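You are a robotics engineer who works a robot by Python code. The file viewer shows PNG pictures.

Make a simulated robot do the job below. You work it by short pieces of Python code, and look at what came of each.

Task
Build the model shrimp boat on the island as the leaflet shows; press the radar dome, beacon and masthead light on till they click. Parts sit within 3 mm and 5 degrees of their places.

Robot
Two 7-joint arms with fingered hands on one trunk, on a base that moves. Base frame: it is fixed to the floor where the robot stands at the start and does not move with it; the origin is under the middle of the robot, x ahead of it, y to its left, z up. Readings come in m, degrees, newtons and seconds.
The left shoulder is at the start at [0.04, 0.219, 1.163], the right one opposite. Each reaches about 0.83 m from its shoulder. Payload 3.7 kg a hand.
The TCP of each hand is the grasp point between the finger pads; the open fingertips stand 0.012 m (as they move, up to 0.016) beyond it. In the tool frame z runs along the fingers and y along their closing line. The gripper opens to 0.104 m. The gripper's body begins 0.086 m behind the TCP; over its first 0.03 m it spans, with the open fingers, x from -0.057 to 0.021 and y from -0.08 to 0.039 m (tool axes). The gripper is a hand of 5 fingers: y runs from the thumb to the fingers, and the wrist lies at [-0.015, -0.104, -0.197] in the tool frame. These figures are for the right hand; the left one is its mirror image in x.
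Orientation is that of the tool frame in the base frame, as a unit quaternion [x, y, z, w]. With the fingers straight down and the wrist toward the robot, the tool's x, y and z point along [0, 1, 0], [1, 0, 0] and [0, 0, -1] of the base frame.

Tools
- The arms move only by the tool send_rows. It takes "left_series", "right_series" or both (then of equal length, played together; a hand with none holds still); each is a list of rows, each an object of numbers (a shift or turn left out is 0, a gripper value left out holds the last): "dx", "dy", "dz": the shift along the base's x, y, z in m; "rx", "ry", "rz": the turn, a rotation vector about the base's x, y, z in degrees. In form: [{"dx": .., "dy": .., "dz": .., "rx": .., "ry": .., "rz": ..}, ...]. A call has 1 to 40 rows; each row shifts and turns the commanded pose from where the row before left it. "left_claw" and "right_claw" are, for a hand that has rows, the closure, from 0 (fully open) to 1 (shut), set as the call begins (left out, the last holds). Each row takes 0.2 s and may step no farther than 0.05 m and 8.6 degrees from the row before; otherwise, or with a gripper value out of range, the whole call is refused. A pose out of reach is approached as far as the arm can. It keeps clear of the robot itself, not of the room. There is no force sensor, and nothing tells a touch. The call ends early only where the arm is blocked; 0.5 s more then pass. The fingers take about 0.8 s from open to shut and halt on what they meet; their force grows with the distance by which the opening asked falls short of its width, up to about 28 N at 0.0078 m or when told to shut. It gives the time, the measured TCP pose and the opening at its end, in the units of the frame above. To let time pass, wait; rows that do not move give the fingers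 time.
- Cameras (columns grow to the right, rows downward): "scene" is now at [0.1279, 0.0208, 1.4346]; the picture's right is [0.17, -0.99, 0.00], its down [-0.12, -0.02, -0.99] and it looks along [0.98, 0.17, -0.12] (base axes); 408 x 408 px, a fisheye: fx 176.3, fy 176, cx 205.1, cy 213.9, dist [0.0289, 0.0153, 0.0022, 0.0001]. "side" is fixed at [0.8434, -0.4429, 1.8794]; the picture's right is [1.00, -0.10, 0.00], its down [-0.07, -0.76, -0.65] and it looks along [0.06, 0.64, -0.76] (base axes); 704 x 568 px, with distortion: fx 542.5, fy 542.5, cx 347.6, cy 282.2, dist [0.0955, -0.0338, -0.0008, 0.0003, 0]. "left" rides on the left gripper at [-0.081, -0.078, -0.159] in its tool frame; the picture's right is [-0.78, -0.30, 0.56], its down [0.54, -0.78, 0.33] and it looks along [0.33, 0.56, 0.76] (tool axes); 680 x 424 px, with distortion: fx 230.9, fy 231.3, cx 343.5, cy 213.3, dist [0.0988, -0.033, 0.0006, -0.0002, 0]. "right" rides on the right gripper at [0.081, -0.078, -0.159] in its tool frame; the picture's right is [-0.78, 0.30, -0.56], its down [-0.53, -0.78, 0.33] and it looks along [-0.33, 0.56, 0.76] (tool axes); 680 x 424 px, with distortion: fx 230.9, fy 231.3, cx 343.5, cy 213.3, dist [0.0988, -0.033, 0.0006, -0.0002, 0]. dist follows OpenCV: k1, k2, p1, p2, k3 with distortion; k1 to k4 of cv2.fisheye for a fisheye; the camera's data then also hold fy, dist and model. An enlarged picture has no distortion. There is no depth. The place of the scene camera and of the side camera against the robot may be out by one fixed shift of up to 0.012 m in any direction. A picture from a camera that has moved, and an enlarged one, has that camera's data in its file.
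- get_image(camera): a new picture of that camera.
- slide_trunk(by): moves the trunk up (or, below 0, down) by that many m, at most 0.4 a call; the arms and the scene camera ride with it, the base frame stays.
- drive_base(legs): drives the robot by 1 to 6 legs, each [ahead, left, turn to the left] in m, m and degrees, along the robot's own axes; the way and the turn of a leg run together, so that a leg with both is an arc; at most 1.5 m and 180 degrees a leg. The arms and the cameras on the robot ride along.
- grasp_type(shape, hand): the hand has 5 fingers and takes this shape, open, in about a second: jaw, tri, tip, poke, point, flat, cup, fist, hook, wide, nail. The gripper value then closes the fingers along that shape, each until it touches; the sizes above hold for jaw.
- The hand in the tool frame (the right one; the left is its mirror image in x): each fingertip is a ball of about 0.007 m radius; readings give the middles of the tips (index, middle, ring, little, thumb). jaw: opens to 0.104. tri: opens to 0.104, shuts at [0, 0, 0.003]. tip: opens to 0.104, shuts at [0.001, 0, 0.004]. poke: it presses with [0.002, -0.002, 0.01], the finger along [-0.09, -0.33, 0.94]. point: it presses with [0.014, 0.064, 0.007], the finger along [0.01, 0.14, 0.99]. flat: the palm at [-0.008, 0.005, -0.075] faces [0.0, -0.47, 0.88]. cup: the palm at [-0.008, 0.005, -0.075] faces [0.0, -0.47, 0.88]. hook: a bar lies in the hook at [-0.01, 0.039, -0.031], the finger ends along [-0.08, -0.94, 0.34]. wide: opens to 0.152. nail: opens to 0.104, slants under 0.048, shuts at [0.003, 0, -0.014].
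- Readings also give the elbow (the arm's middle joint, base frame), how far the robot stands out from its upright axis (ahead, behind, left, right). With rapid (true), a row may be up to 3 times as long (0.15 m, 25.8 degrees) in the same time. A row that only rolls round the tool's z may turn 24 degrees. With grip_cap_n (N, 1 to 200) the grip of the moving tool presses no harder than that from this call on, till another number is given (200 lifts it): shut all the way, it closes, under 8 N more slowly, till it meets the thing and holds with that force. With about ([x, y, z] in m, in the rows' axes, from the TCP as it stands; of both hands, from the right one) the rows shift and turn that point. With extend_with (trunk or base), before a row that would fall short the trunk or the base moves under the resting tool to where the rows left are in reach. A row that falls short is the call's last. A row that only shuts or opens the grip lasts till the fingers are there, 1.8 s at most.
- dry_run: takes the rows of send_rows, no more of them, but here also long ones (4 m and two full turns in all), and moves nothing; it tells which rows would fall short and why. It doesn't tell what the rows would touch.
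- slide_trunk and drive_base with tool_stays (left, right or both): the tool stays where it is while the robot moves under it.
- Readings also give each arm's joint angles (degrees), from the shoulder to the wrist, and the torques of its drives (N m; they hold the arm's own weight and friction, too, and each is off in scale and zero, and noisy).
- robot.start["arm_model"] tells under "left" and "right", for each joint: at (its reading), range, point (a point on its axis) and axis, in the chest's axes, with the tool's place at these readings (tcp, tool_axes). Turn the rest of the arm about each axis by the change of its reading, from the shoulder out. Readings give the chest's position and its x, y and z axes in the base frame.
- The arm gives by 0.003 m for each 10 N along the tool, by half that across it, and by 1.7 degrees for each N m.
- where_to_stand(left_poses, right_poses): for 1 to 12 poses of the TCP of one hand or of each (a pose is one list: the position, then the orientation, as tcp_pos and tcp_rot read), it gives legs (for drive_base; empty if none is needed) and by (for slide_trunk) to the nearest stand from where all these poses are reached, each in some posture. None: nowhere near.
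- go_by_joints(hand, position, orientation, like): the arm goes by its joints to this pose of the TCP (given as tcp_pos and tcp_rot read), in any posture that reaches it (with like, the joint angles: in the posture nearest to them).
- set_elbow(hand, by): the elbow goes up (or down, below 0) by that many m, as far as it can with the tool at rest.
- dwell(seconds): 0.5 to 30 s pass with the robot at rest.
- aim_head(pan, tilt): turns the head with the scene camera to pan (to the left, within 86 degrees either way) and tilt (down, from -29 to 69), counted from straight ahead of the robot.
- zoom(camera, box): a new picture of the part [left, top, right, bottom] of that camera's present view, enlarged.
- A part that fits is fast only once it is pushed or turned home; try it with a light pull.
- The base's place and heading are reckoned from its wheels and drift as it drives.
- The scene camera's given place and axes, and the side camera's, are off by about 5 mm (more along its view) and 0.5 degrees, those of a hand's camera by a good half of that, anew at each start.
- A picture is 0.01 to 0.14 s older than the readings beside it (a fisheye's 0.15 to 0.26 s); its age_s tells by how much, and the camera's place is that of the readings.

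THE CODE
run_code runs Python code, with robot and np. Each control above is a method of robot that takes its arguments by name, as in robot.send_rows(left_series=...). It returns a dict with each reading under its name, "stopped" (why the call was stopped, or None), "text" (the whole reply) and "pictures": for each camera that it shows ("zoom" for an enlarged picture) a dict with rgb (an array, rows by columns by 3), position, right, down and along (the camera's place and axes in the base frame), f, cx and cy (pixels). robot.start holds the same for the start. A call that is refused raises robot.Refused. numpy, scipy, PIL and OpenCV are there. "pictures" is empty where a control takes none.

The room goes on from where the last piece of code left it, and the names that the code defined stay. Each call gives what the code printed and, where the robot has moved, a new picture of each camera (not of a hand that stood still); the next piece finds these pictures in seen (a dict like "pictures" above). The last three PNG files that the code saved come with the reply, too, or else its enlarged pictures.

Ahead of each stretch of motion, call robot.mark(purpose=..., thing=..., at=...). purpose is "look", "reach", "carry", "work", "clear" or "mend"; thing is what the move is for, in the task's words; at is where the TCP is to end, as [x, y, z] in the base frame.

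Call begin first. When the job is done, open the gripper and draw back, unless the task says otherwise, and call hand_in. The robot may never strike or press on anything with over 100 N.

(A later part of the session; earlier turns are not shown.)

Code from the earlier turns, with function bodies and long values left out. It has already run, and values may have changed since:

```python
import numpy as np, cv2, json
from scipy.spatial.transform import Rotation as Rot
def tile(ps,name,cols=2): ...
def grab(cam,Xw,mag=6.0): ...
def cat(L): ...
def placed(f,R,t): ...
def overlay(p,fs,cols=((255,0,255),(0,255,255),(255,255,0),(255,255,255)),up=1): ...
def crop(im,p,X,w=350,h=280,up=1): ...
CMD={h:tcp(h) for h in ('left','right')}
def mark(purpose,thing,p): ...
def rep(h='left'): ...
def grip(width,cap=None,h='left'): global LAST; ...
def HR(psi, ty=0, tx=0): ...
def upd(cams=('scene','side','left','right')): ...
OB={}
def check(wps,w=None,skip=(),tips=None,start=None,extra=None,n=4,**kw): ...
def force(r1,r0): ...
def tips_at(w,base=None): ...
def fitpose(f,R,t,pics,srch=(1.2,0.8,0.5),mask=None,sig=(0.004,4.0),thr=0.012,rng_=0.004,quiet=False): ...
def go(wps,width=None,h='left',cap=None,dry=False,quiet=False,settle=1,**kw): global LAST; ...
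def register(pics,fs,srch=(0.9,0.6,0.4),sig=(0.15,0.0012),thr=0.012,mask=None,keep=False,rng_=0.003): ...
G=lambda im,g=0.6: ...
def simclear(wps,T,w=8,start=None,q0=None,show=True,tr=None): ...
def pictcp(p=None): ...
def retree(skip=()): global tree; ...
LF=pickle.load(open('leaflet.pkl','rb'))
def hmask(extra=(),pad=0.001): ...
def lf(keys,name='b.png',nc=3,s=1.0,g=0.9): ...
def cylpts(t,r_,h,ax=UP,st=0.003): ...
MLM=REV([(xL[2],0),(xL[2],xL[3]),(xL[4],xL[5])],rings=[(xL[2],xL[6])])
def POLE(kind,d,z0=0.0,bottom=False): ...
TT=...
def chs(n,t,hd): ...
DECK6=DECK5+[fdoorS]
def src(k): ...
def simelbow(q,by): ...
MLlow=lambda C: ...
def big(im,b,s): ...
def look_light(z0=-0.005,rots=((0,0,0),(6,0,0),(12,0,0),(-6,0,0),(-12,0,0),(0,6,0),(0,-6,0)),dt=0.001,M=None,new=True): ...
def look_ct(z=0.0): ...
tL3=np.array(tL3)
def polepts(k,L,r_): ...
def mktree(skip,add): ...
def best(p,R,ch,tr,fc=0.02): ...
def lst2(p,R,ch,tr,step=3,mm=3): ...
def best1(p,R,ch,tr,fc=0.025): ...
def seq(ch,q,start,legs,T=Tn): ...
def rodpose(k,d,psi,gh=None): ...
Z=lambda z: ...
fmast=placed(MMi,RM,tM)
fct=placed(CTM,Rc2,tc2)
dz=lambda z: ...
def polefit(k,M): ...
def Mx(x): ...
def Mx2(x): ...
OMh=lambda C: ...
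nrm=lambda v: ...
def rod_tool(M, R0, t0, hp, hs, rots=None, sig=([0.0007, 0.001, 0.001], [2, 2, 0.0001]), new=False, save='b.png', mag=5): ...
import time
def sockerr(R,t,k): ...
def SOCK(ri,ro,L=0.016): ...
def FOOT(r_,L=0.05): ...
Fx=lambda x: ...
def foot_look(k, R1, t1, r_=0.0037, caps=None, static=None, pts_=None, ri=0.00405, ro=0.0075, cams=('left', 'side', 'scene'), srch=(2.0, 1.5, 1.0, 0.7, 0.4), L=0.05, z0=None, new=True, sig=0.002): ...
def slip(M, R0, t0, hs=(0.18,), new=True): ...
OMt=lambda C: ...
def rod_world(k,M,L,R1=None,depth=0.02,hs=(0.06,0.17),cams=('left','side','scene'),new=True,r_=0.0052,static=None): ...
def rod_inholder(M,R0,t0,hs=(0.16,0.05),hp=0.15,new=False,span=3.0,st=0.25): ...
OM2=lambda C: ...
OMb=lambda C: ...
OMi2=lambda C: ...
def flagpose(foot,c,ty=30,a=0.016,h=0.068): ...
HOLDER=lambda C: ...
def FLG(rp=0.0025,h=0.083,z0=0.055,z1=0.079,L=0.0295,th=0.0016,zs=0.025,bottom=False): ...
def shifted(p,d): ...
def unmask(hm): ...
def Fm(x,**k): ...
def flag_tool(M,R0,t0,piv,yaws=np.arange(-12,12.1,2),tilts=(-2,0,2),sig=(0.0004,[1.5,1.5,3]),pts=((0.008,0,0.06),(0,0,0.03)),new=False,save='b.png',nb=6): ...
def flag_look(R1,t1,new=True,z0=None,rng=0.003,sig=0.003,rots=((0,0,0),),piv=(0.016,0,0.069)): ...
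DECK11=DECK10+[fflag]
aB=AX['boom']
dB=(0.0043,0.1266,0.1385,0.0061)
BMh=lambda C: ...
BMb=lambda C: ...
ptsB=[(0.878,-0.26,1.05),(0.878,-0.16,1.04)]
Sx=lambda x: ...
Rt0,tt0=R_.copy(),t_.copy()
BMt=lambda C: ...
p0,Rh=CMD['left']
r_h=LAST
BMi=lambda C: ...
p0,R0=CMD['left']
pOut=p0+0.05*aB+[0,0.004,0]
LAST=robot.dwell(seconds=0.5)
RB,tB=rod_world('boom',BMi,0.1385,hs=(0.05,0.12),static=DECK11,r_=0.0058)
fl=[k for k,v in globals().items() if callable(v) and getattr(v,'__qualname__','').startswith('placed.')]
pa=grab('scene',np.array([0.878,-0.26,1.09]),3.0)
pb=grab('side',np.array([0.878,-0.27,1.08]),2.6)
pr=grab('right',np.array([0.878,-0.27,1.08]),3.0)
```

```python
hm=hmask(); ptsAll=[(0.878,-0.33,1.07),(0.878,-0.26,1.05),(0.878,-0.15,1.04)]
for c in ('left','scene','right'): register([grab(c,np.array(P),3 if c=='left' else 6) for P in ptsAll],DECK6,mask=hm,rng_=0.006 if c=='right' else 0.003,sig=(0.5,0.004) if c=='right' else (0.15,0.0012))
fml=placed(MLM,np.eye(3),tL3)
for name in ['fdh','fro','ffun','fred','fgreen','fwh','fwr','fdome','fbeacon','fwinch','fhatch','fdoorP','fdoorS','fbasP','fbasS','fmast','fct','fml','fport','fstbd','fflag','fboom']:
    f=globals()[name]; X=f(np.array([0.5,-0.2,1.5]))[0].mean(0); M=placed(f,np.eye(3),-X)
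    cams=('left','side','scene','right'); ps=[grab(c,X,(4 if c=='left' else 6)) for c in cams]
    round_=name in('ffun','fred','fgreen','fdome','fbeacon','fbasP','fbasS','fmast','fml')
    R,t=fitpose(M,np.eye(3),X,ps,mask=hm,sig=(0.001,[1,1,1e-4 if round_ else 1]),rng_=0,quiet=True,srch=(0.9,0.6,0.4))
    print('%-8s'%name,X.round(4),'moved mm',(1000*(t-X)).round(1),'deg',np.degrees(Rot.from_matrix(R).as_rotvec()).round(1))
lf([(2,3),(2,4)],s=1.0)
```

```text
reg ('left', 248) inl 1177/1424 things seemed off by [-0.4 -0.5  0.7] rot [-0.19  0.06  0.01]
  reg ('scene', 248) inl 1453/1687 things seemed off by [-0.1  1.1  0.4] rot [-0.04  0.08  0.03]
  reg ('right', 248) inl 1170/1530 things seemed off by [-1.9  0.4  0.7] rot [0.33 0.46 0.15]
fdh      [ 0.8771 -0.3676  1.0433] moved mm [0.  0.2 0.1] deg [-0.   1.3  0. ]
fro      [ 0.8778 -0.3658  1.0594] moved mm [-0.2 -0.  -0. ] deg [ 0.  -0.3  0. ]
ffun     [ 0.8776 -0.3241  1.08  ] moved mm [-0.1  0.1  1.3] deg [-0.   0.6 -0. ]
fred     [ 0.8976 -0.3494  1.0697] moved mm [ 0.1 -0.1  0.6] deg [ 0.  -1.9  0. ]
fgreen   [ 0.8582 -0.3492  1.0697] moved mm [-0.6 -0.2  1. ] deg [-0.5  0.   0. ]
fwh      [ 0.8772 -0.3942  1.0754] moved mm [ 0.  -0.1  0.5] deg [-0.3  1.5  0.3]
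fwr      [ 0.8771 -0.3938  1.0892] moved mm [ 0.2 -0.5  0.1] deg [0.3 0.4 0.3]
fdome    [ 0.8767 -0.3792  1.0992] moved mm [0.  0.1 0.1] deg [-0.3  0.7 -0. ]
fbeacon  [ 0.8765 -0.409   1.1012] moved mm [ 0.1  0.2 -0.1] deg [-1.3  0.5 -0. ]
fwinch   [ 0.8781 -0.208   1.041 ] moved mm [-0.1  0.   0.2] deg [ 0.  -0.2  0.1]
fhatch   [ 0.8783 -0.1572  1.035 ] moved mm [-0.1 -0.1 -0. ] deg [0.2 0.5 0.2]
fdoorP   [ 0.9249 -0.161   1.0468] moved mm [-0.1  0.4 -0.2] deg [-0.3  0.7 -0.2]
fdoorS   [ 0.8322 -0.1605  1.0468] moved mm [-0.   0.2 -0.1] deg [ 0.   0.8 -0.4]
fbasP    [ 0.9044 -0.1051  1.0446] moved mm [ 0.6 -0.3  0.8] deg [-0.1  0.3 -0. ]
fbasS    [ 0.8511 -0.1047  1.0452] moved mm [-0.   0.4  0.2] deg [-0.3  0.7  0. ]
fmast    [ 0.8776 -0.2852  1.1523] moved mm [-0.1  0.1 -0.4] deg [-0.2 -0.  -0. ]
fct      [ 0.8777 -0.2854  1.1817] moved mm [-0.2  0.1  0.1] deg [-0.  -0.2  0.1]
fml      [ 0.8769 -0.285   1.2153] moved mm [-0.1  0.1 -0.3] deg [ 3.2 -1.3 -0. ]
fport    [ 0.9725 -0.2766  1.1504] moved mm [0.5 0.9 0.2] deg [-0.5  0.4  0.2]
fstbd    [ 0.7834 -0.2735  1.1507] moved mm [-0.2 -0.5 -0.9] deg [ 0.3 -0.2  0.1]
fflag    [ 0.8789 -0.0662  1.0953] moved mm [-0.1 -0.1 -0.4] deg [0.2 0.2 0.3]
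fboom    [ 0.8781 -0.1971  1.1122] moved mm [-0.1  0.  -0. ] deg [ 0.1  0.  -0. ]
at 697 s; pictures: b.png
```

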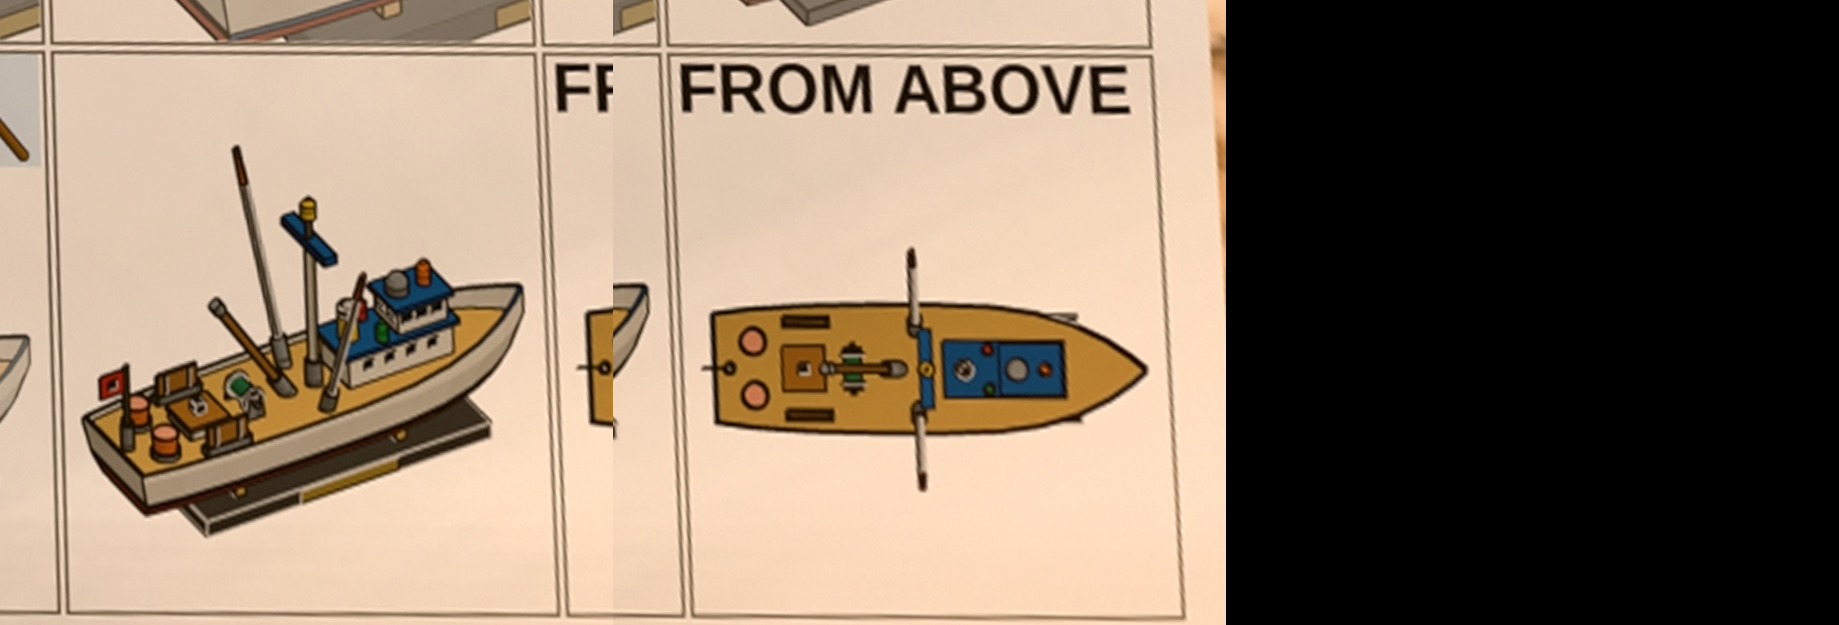

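```python
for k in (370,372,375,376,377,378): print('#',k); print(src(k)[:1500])
X=tL3+dz(0.0); ps=[grab(c,X,6) for c in ('left','scene','right','side')]
tile([G(crop(overlay(p,[fml,fmast,fct],up=u),p,X,370,460,u),0.8) for p,u in zip(ps,(2,5,3,4))]+[G(crop(overlay(p,[],up=u),p,X,370,460,u),0.8) for p,u in zip(ps,(2,5,3,4))],'a.png',4)
```

```text
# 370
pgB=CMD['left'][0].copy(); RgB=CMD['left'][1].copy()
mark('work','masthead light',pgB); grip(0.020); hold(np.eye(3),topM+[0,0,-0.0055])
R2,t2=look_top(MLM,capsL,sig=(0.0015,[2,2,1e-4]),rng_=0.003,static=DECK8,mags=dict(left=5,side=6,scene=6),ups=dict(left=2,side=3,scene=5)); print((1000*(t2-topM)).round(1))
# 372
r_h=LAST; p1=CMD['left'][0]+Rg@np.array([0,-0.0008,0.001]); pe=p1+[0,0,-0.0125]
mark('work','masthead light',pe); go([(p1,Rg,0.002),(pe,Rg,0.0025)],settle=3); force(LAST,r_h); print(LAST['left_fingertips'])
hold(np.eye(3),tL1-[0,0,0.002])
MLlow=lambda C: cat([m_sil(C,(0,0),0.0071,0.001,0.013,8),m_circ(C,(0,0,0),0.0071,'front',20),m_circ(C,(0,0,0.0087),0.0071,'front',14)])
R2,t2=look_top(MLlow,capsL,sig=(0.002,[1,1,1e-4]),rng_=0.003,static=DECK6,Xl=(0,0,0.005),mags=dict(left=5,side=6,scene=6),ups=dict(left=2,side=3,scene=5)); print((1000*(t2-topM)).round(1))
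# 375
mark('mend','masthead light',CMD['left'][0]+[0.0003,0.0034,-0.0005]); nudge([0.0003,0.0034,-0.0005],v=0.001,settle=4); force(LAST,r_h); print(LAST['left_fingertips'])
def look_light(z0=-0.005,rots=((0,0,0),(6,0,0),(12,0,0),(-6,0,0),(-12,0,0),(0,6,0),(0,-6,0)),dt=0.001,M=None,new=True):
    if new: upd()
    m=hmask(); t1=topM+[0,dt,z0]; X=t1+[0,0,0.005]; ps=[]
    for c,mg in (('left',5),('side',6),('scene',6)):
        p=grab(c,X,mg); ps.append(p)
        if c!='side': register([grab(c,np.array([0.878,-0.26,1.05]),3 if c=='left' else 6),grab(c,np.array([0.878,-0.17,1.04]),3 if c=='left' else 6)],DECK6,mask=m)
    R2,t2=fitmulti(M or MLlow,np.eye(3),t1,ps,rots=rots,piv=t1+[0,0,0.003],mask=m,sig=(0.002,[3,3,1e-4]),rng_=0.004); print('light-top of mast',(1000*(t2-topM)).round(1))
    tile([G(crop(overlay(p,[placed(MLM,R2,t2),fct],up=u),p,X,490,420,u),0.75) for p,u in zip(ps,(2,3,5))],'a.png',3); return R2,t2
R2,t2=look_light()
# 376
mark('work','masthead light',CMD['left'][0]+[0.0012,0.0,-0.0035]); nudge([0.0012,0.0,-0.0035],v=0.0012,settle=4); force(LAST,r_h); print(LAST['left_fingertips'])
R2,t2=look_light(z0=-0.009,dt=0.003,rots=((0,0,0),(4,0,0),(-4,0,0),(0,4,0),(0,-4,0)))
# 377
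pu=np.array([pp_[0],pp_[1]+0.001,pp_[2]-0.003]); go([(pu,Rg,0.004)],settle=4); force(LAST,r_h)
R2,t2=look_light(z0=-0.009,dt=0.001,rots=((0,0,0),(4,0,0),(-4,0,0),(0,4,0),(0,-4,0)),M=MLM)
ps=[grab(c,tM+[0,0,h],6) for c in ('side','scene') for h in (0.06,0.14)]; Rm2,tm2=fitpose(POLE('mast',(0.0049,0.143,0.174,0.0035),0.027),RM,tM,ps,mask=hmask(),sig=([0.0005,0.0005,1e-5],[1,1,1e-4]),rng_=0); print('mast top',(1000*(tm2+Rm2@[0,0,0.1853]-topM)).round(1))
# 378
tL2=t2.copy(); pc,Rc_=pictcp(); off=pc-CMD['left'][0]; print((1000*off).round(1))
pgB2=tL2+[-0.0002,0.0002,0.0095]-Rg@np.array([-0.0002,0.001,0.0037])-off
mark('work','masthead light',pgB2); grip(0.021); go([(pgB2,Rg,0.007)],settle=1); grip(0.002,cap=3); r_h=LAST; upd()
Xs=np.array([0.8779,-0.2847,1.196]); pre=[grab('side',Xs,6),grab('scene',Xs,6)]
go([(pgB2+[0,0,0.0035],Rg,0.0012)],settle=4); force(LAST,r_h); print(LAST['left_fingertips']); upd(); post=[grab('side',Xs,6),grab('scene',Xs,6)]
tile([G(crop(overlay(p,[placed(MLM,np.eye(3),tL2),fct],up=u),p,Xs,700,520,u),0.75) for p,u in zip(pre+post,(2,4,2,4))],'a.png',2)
at 697 s; pictures: a.png
```

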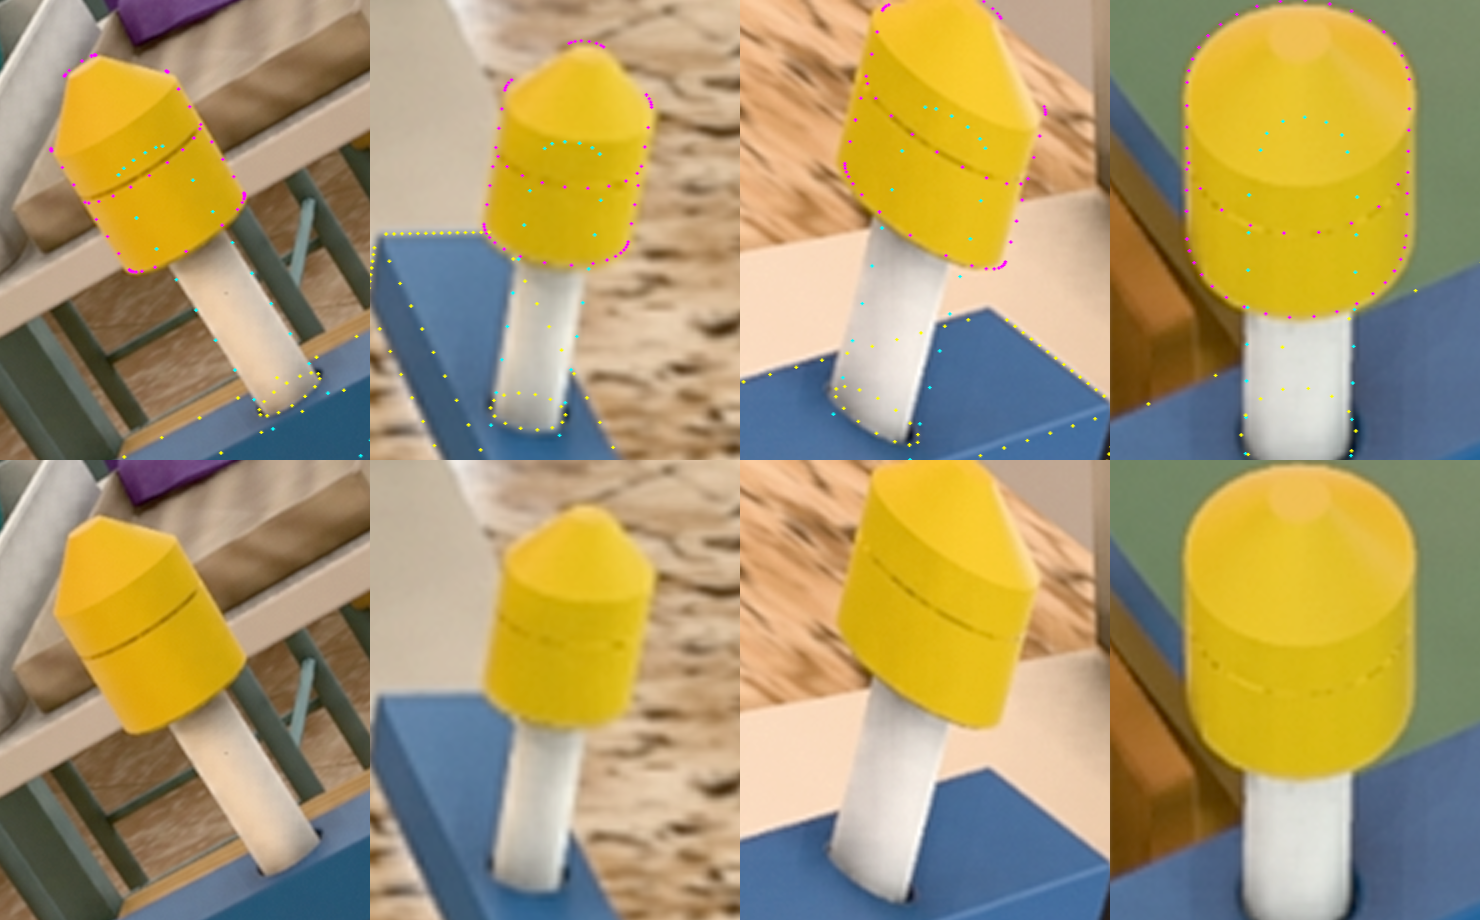

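```python
p0,R0=CMD['left']; To=tips_at(0.10,TT); pEnd=np.array([0.80,0.12,1.25])
wps=[(p0+[-0.005,0.05,0.05],R0,0.03),(pEnd,HR(-70,0,8))]
check(wps,tips=To); o=simclear(wps,To)
if go(wps,dry=True,w=8) and min(x[0] for x in o)>20:
    mark('clear','model shrimp boat',pEnd); go(wps,width=0.104,w=8,settle=2); LAST=robot.dwell(seconds=1.0); rep(); print(LAST['left_gripper_width'],LAST['right_gripper_width'])
    upd(); hm=hmask()
    for c in ('scene','right'): register([grab(c,np.array(P),6) for P in ptsAll],DECK6,mask=hm,rng_=0.006 if c=='right' else 0.003,sig=(0.5,0.004) if c=='right' else (0.15,0.0012))
    for name in ['fdome','fbeacon','fdoorP','fdoorS','fmast','fct','fport','fstbd','fflag','fboom']:
        f=globals()[name]; X=f(np.array([0.5,-0.2,1.5]))[0].mean(0); M=placed(f,np.eye(3),-X); ps=[grab(c,X,6) for c in ('side','scene')]
        R,t=fitpose(M,np.eye(3),X,ps,mask=hm,sig=(0.001,[1,1,1e-4 if name in('fdome','fbeacon','fmast') else 1]),rng_=0,quiet=True,srch=(0.9,0.6,0.4))
        print('%-8s'%name,'moved mm',(1000*(t-X)).round(1),'deg',np.degrees(Rot.from_matrix(R).as_rotvec()).round(1))
    pa=grab('scene',np.array([0.878,-0.26,1.09]),3.0); pb=grab('side',np.array([0.878,-0.25,1.08]),2.4)
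    tile([G(overlay(pa,[],up=2),0.8)],'a.png',1); tile([G(overlay(pb,[]),0.8)],'b.png',1)
```

```text
clearances mm (pose/33,capsule): [('flag', 41, 0, 11), ('boom', 64, 0, 3), ('ml', 80, 0, 1), ('mast', 83, 0, 1)]
11 rows (hand,caps,forearm,table,joint): [(41, 11, 165, 263, 26), (51, 11, 183, 264, 26), (70, 11, 209, 264, 26), (87, 11, 237, 263, 28), (106, 11, 266, 262, 31), (133, 11, 277, 262, 34), (142, 3, 282, 262, 35), (151, 3, 286, 262, 27), (166, 3, 289, 263, 20), (180, 3, 292, 264, 14), (185, 3, 292, 264, 13)]
  end q [116, 108, -65, 103, 121, -102, -24] elbow [0.6   0.324 1.202] wrist [0.769 0.248 1.431]
11 every row is in reach
t 700.4 stopped None | tcp [0.7984 0.121  1.248 ] err mm [-1.6  1.  -2. ] deg [-0.04 -0.08 -0.02] | w 0.0968 | q [118, 108, -66, 102, 121, -103, -24] elbow [0.604 0.317 1.199] chest z 1.2206
t 701.6 stopped None | tcp [0.7984 0.121  1.2481] err mm [-1.6  1.  -1.9] deg [-0.04 -0.08 -0.02] | w 0.0968 | q [118, 108, -66, 102, 121, -103, -24] elbow [0.604 0.317 1.199] chest z 1.2206
0.0968 0.1037
  reg ('scene', 249) inl 1434/1679 things seemed off by [-0.1  1.   0.4] rot [-0.09  0.08  0.01]
  reg ('right', 249) inl 1161/1539 things seemed off by [-0.3  0.7  0.9] rot [0.25 0.47 0.15]
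fdome    moved mm [ 0.  0. -0.] deg [0.5 0.2 0. ]
fbeacon  moved mm [-0.   0.2 -0.2] deg [-1.2  0.2 -0. ]
fdoorP   moved mm [-0.2  0.2 -0.1] deg [-0.3  0.4 -0.5]
fdoorS   moved mm [-0.1  0.2 -0.1] deg [-0.2  0.5 -0.7]
fmast    moved mm [-0.1 -0.1  0.4] deg [-0.2 -0.1 -0. ]
fct      moved mm [-0.2 -0.1  0.2] deg [-1.1 -0.4  0.1]
fport    moved mm [0.5 0.8 0.2] deg [-0.5  0.3  0.2]
fstbd    moved mm [-0.6 -1.1 -0.1] deg [ 0.7 -0.3  0.2]
fflag    moved mm [-0.1 -0.1 -0.4] deg [-0.   0.3  0.1]
fboom    moved mm [ 0.  -0.  -0.2] deg [ 0.1  0.  -0. ]
at 718 s; pictures: scene, left, side, a.png, b.png
```

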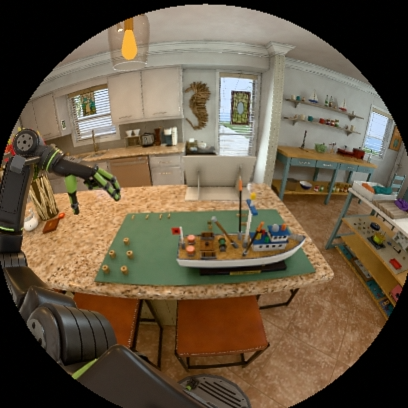

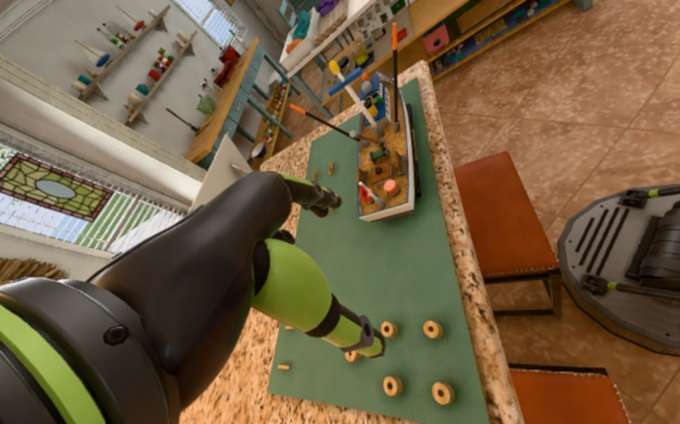

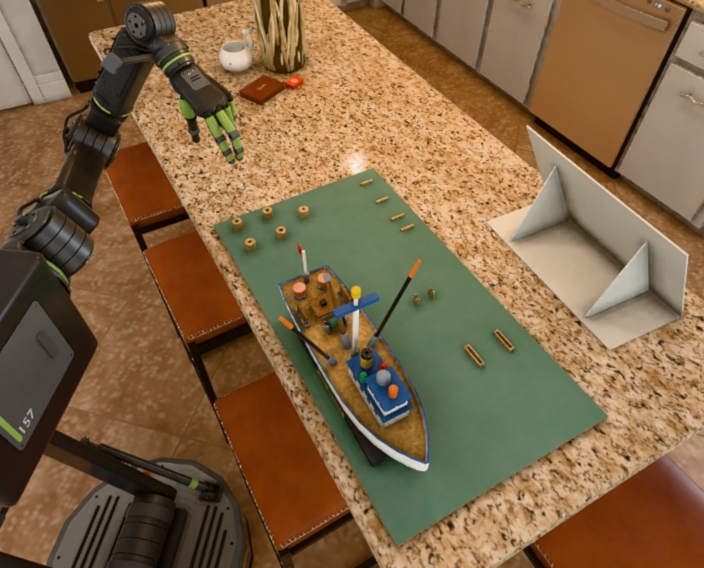

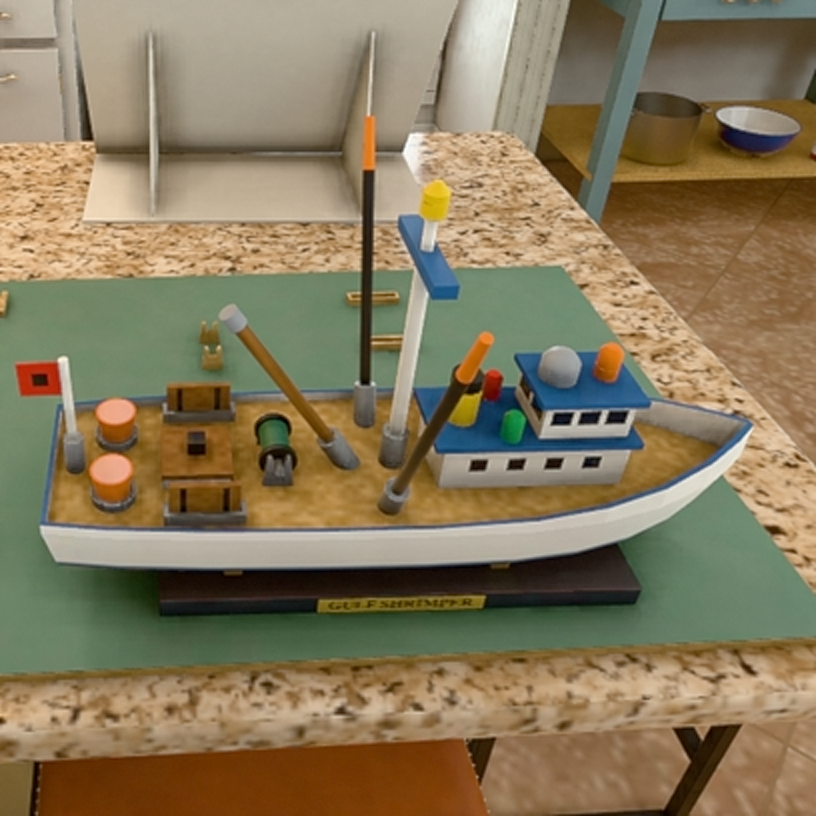

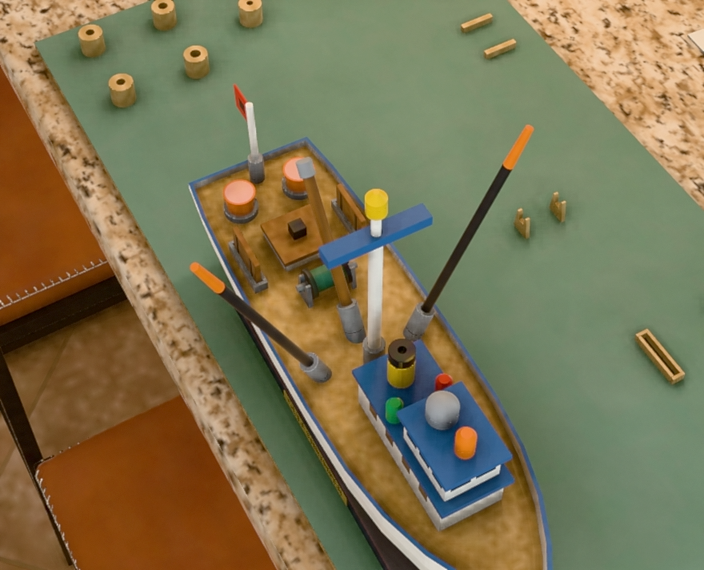

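```python
upd(); hm=hmask()
register([grab('scene',np.array(P),6) for P in ptsAll],DECK6,mask=hm)
for name in ['fdh','fro','ffun','fred','fgreen','fwh','fwr','fdome','fbeacon','fwinch','fhatch','fdoorP','fdoorS','fbasP','fbasS','fmast','fct','fml','fport','fstbd','fflag','fboom']:
    f=globals()[name]; X=f(np.array([0.5,-0.2,1.5]))[0].mean(0); M=placed(f,np.eye(3),-X); ps=[grab(c,X,6) for c in ('side','scene')]
    round_=name in('ffun','fred','fgreen','fdome','fbeacon','fbasP','fbasS','fmast','fml')
    R,t=fitpose(M,np.eye(3),X,ps,mask=hm,sig=(0.001,[1,1,1e-4 if round_ else 1]),rng_=0,quiet=True,srch=(0.9,0.6,0.4))
    print('%-8s'%name,'moved mm',(1000*(t-X)).round(1),'deg',np.degrees(Rot.from_matrix(R).as_rotvec()).round(1))
r=robot.get_image(camera='side'); print(r['text'][:300])
pb=grab('side',np.array([0.878,-0.25,1.08]),2.4); tile([G(overlay(pb,[]),0.8)],'b.png',1)
```

```text
reg ('scene', 250) inl 1445/1690 things seemed off by [-0.1  1.   0.4] rot [-0.1   0.08  0.01]
fdh      moved mm [ 0.2  0.  -0.7] deg [0.7 1.8 0.1]
fro      moved mm [-0.3 -0.2 -0.1] deg [-0.1 -0.2  0. ]
ffun     moved mm [-0.1 -0.   0.8] deg [-0.4  0.5 -0. ]
fred     moved mm [ 0.1 -0.1  0.2] deg [ 1.  -1.8  0. ]
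fgreen   moved mm [-0.3 -0.5  0.7] deg [-0.4  2.7  0. ]
fwh      moved mm [-0.1 -0.2  0.3] deg [-0.1  0.8  0.4]
fwr      moved mm [ 0.2 -0.7 -0.3] deg [0.4 0.1 0.4]
fdome    moved mm [ 0.   0.  -0.1] deg [0.5 0.1 0. ]
fbeacon  moved mm [ 0.   0.2 -0.3] deg [-1.2  0.2 -0. ]
fwinch   moved mm [-0.1  0.1  0.1] deg [-0.  -0.2  0.1]
fhatch   moved mm [-0.1 -0.1  0. ] deg [0.3 0.5 0.3]
fdoorP   moved mm [-0.2  0.2 -0. ] deg [-0.4  0.4 -0.5]
fdoorS   moved mm [-0.1  0.2 -0. ] deg [-0.1  0.4 -0.7]
fbasP    moved mm [ 0.6 -0.3  0.9] deg [ 0.7  1.  -0. ]
fbasS    moved mm [-0.   0.3  0.5] deg [0.1 1.1 0. ]
fmast    moved mm [-0.1 -0.1  0.4] deg [-0.2 -0.1 -0. ]
fct      moved mm [-0.2 -0.1  0.1] deg [-1.  -0.4  0.1]
fml      moved mm [ 0.  -0.2 -0.3] deg [-0.7 -1.5 -0. ]
fport    moved mm [0.5 0.8 0.2] deg [-0.4  0.3  0.2]
fstbd    moved mm [-0.6 -1.1 -0.1] deg [ 0.7 -0.3  0.2]
fflag    moved mm [-0.1 -0.1 -0.4] deg [-0.   0.2  0.2]
fboom    moved mm [ 0.  -0.  -0.2] deg [ 0.1  0.  -0. ]
taken
at 746 s; pictures: b.png
```

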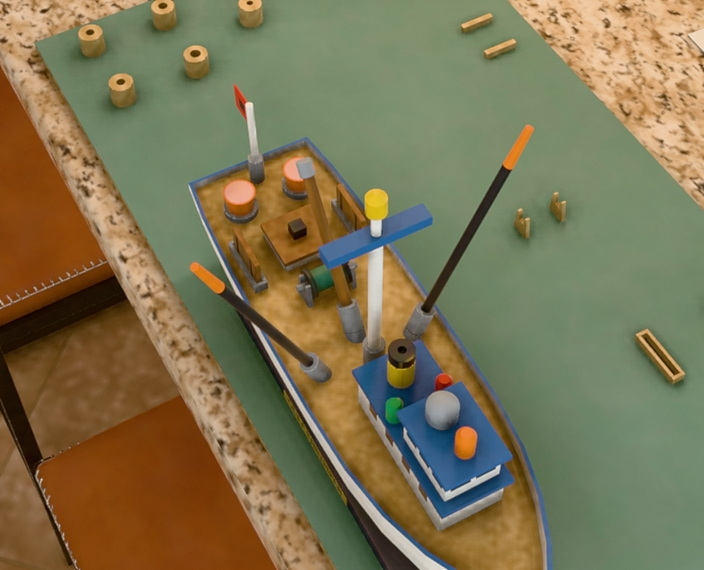

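```python
import cv2
def dif(c,X,m):
    a=grab(c,X,m)['rgb'].astype(float); time.sleep(0.7); robot.get_image(camera=c); b=grab(c,X,m)['rgb'].astype(float); a/=a.mean(); b/=b.mean()
    d=np.abs(cv2.GaussianBlur(a,(0,0),1.2)-cv2.GaussianBlur(b,(0,0),1.2)).max(2); print(c,'max diff %.3f'%d.max(),np.unravel_index(d.argmax(),d.shape)); return np.clip(d*900,0,255).astype(np.uint8)
pc,Rc_=pictcp()
d1=dif('side',np.array([0.878,-0.25,1.08]),2.4); d2=dif('side',pc+dz(0.06),3)
from PIL import Image
Image.fromarray(np.hstack([d1,cv2.resize(d2,d1.shape[::-1])])).save('a.png')
```

```text
side max diff 0.022 (np.int64(440), np.int64(0))
side max diff 0.062 (np.int64(74), np.int64(224))
at 751 s; pictures: a.png
```

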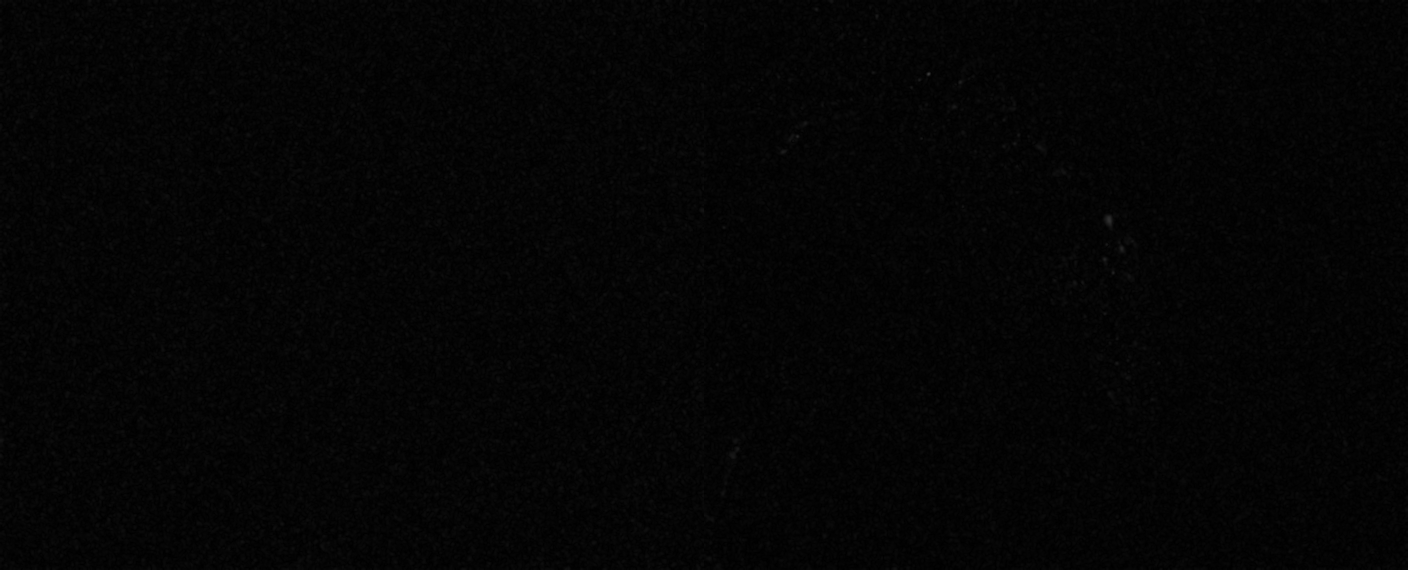

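Request:
hand_in()

```text
Handed in.
```

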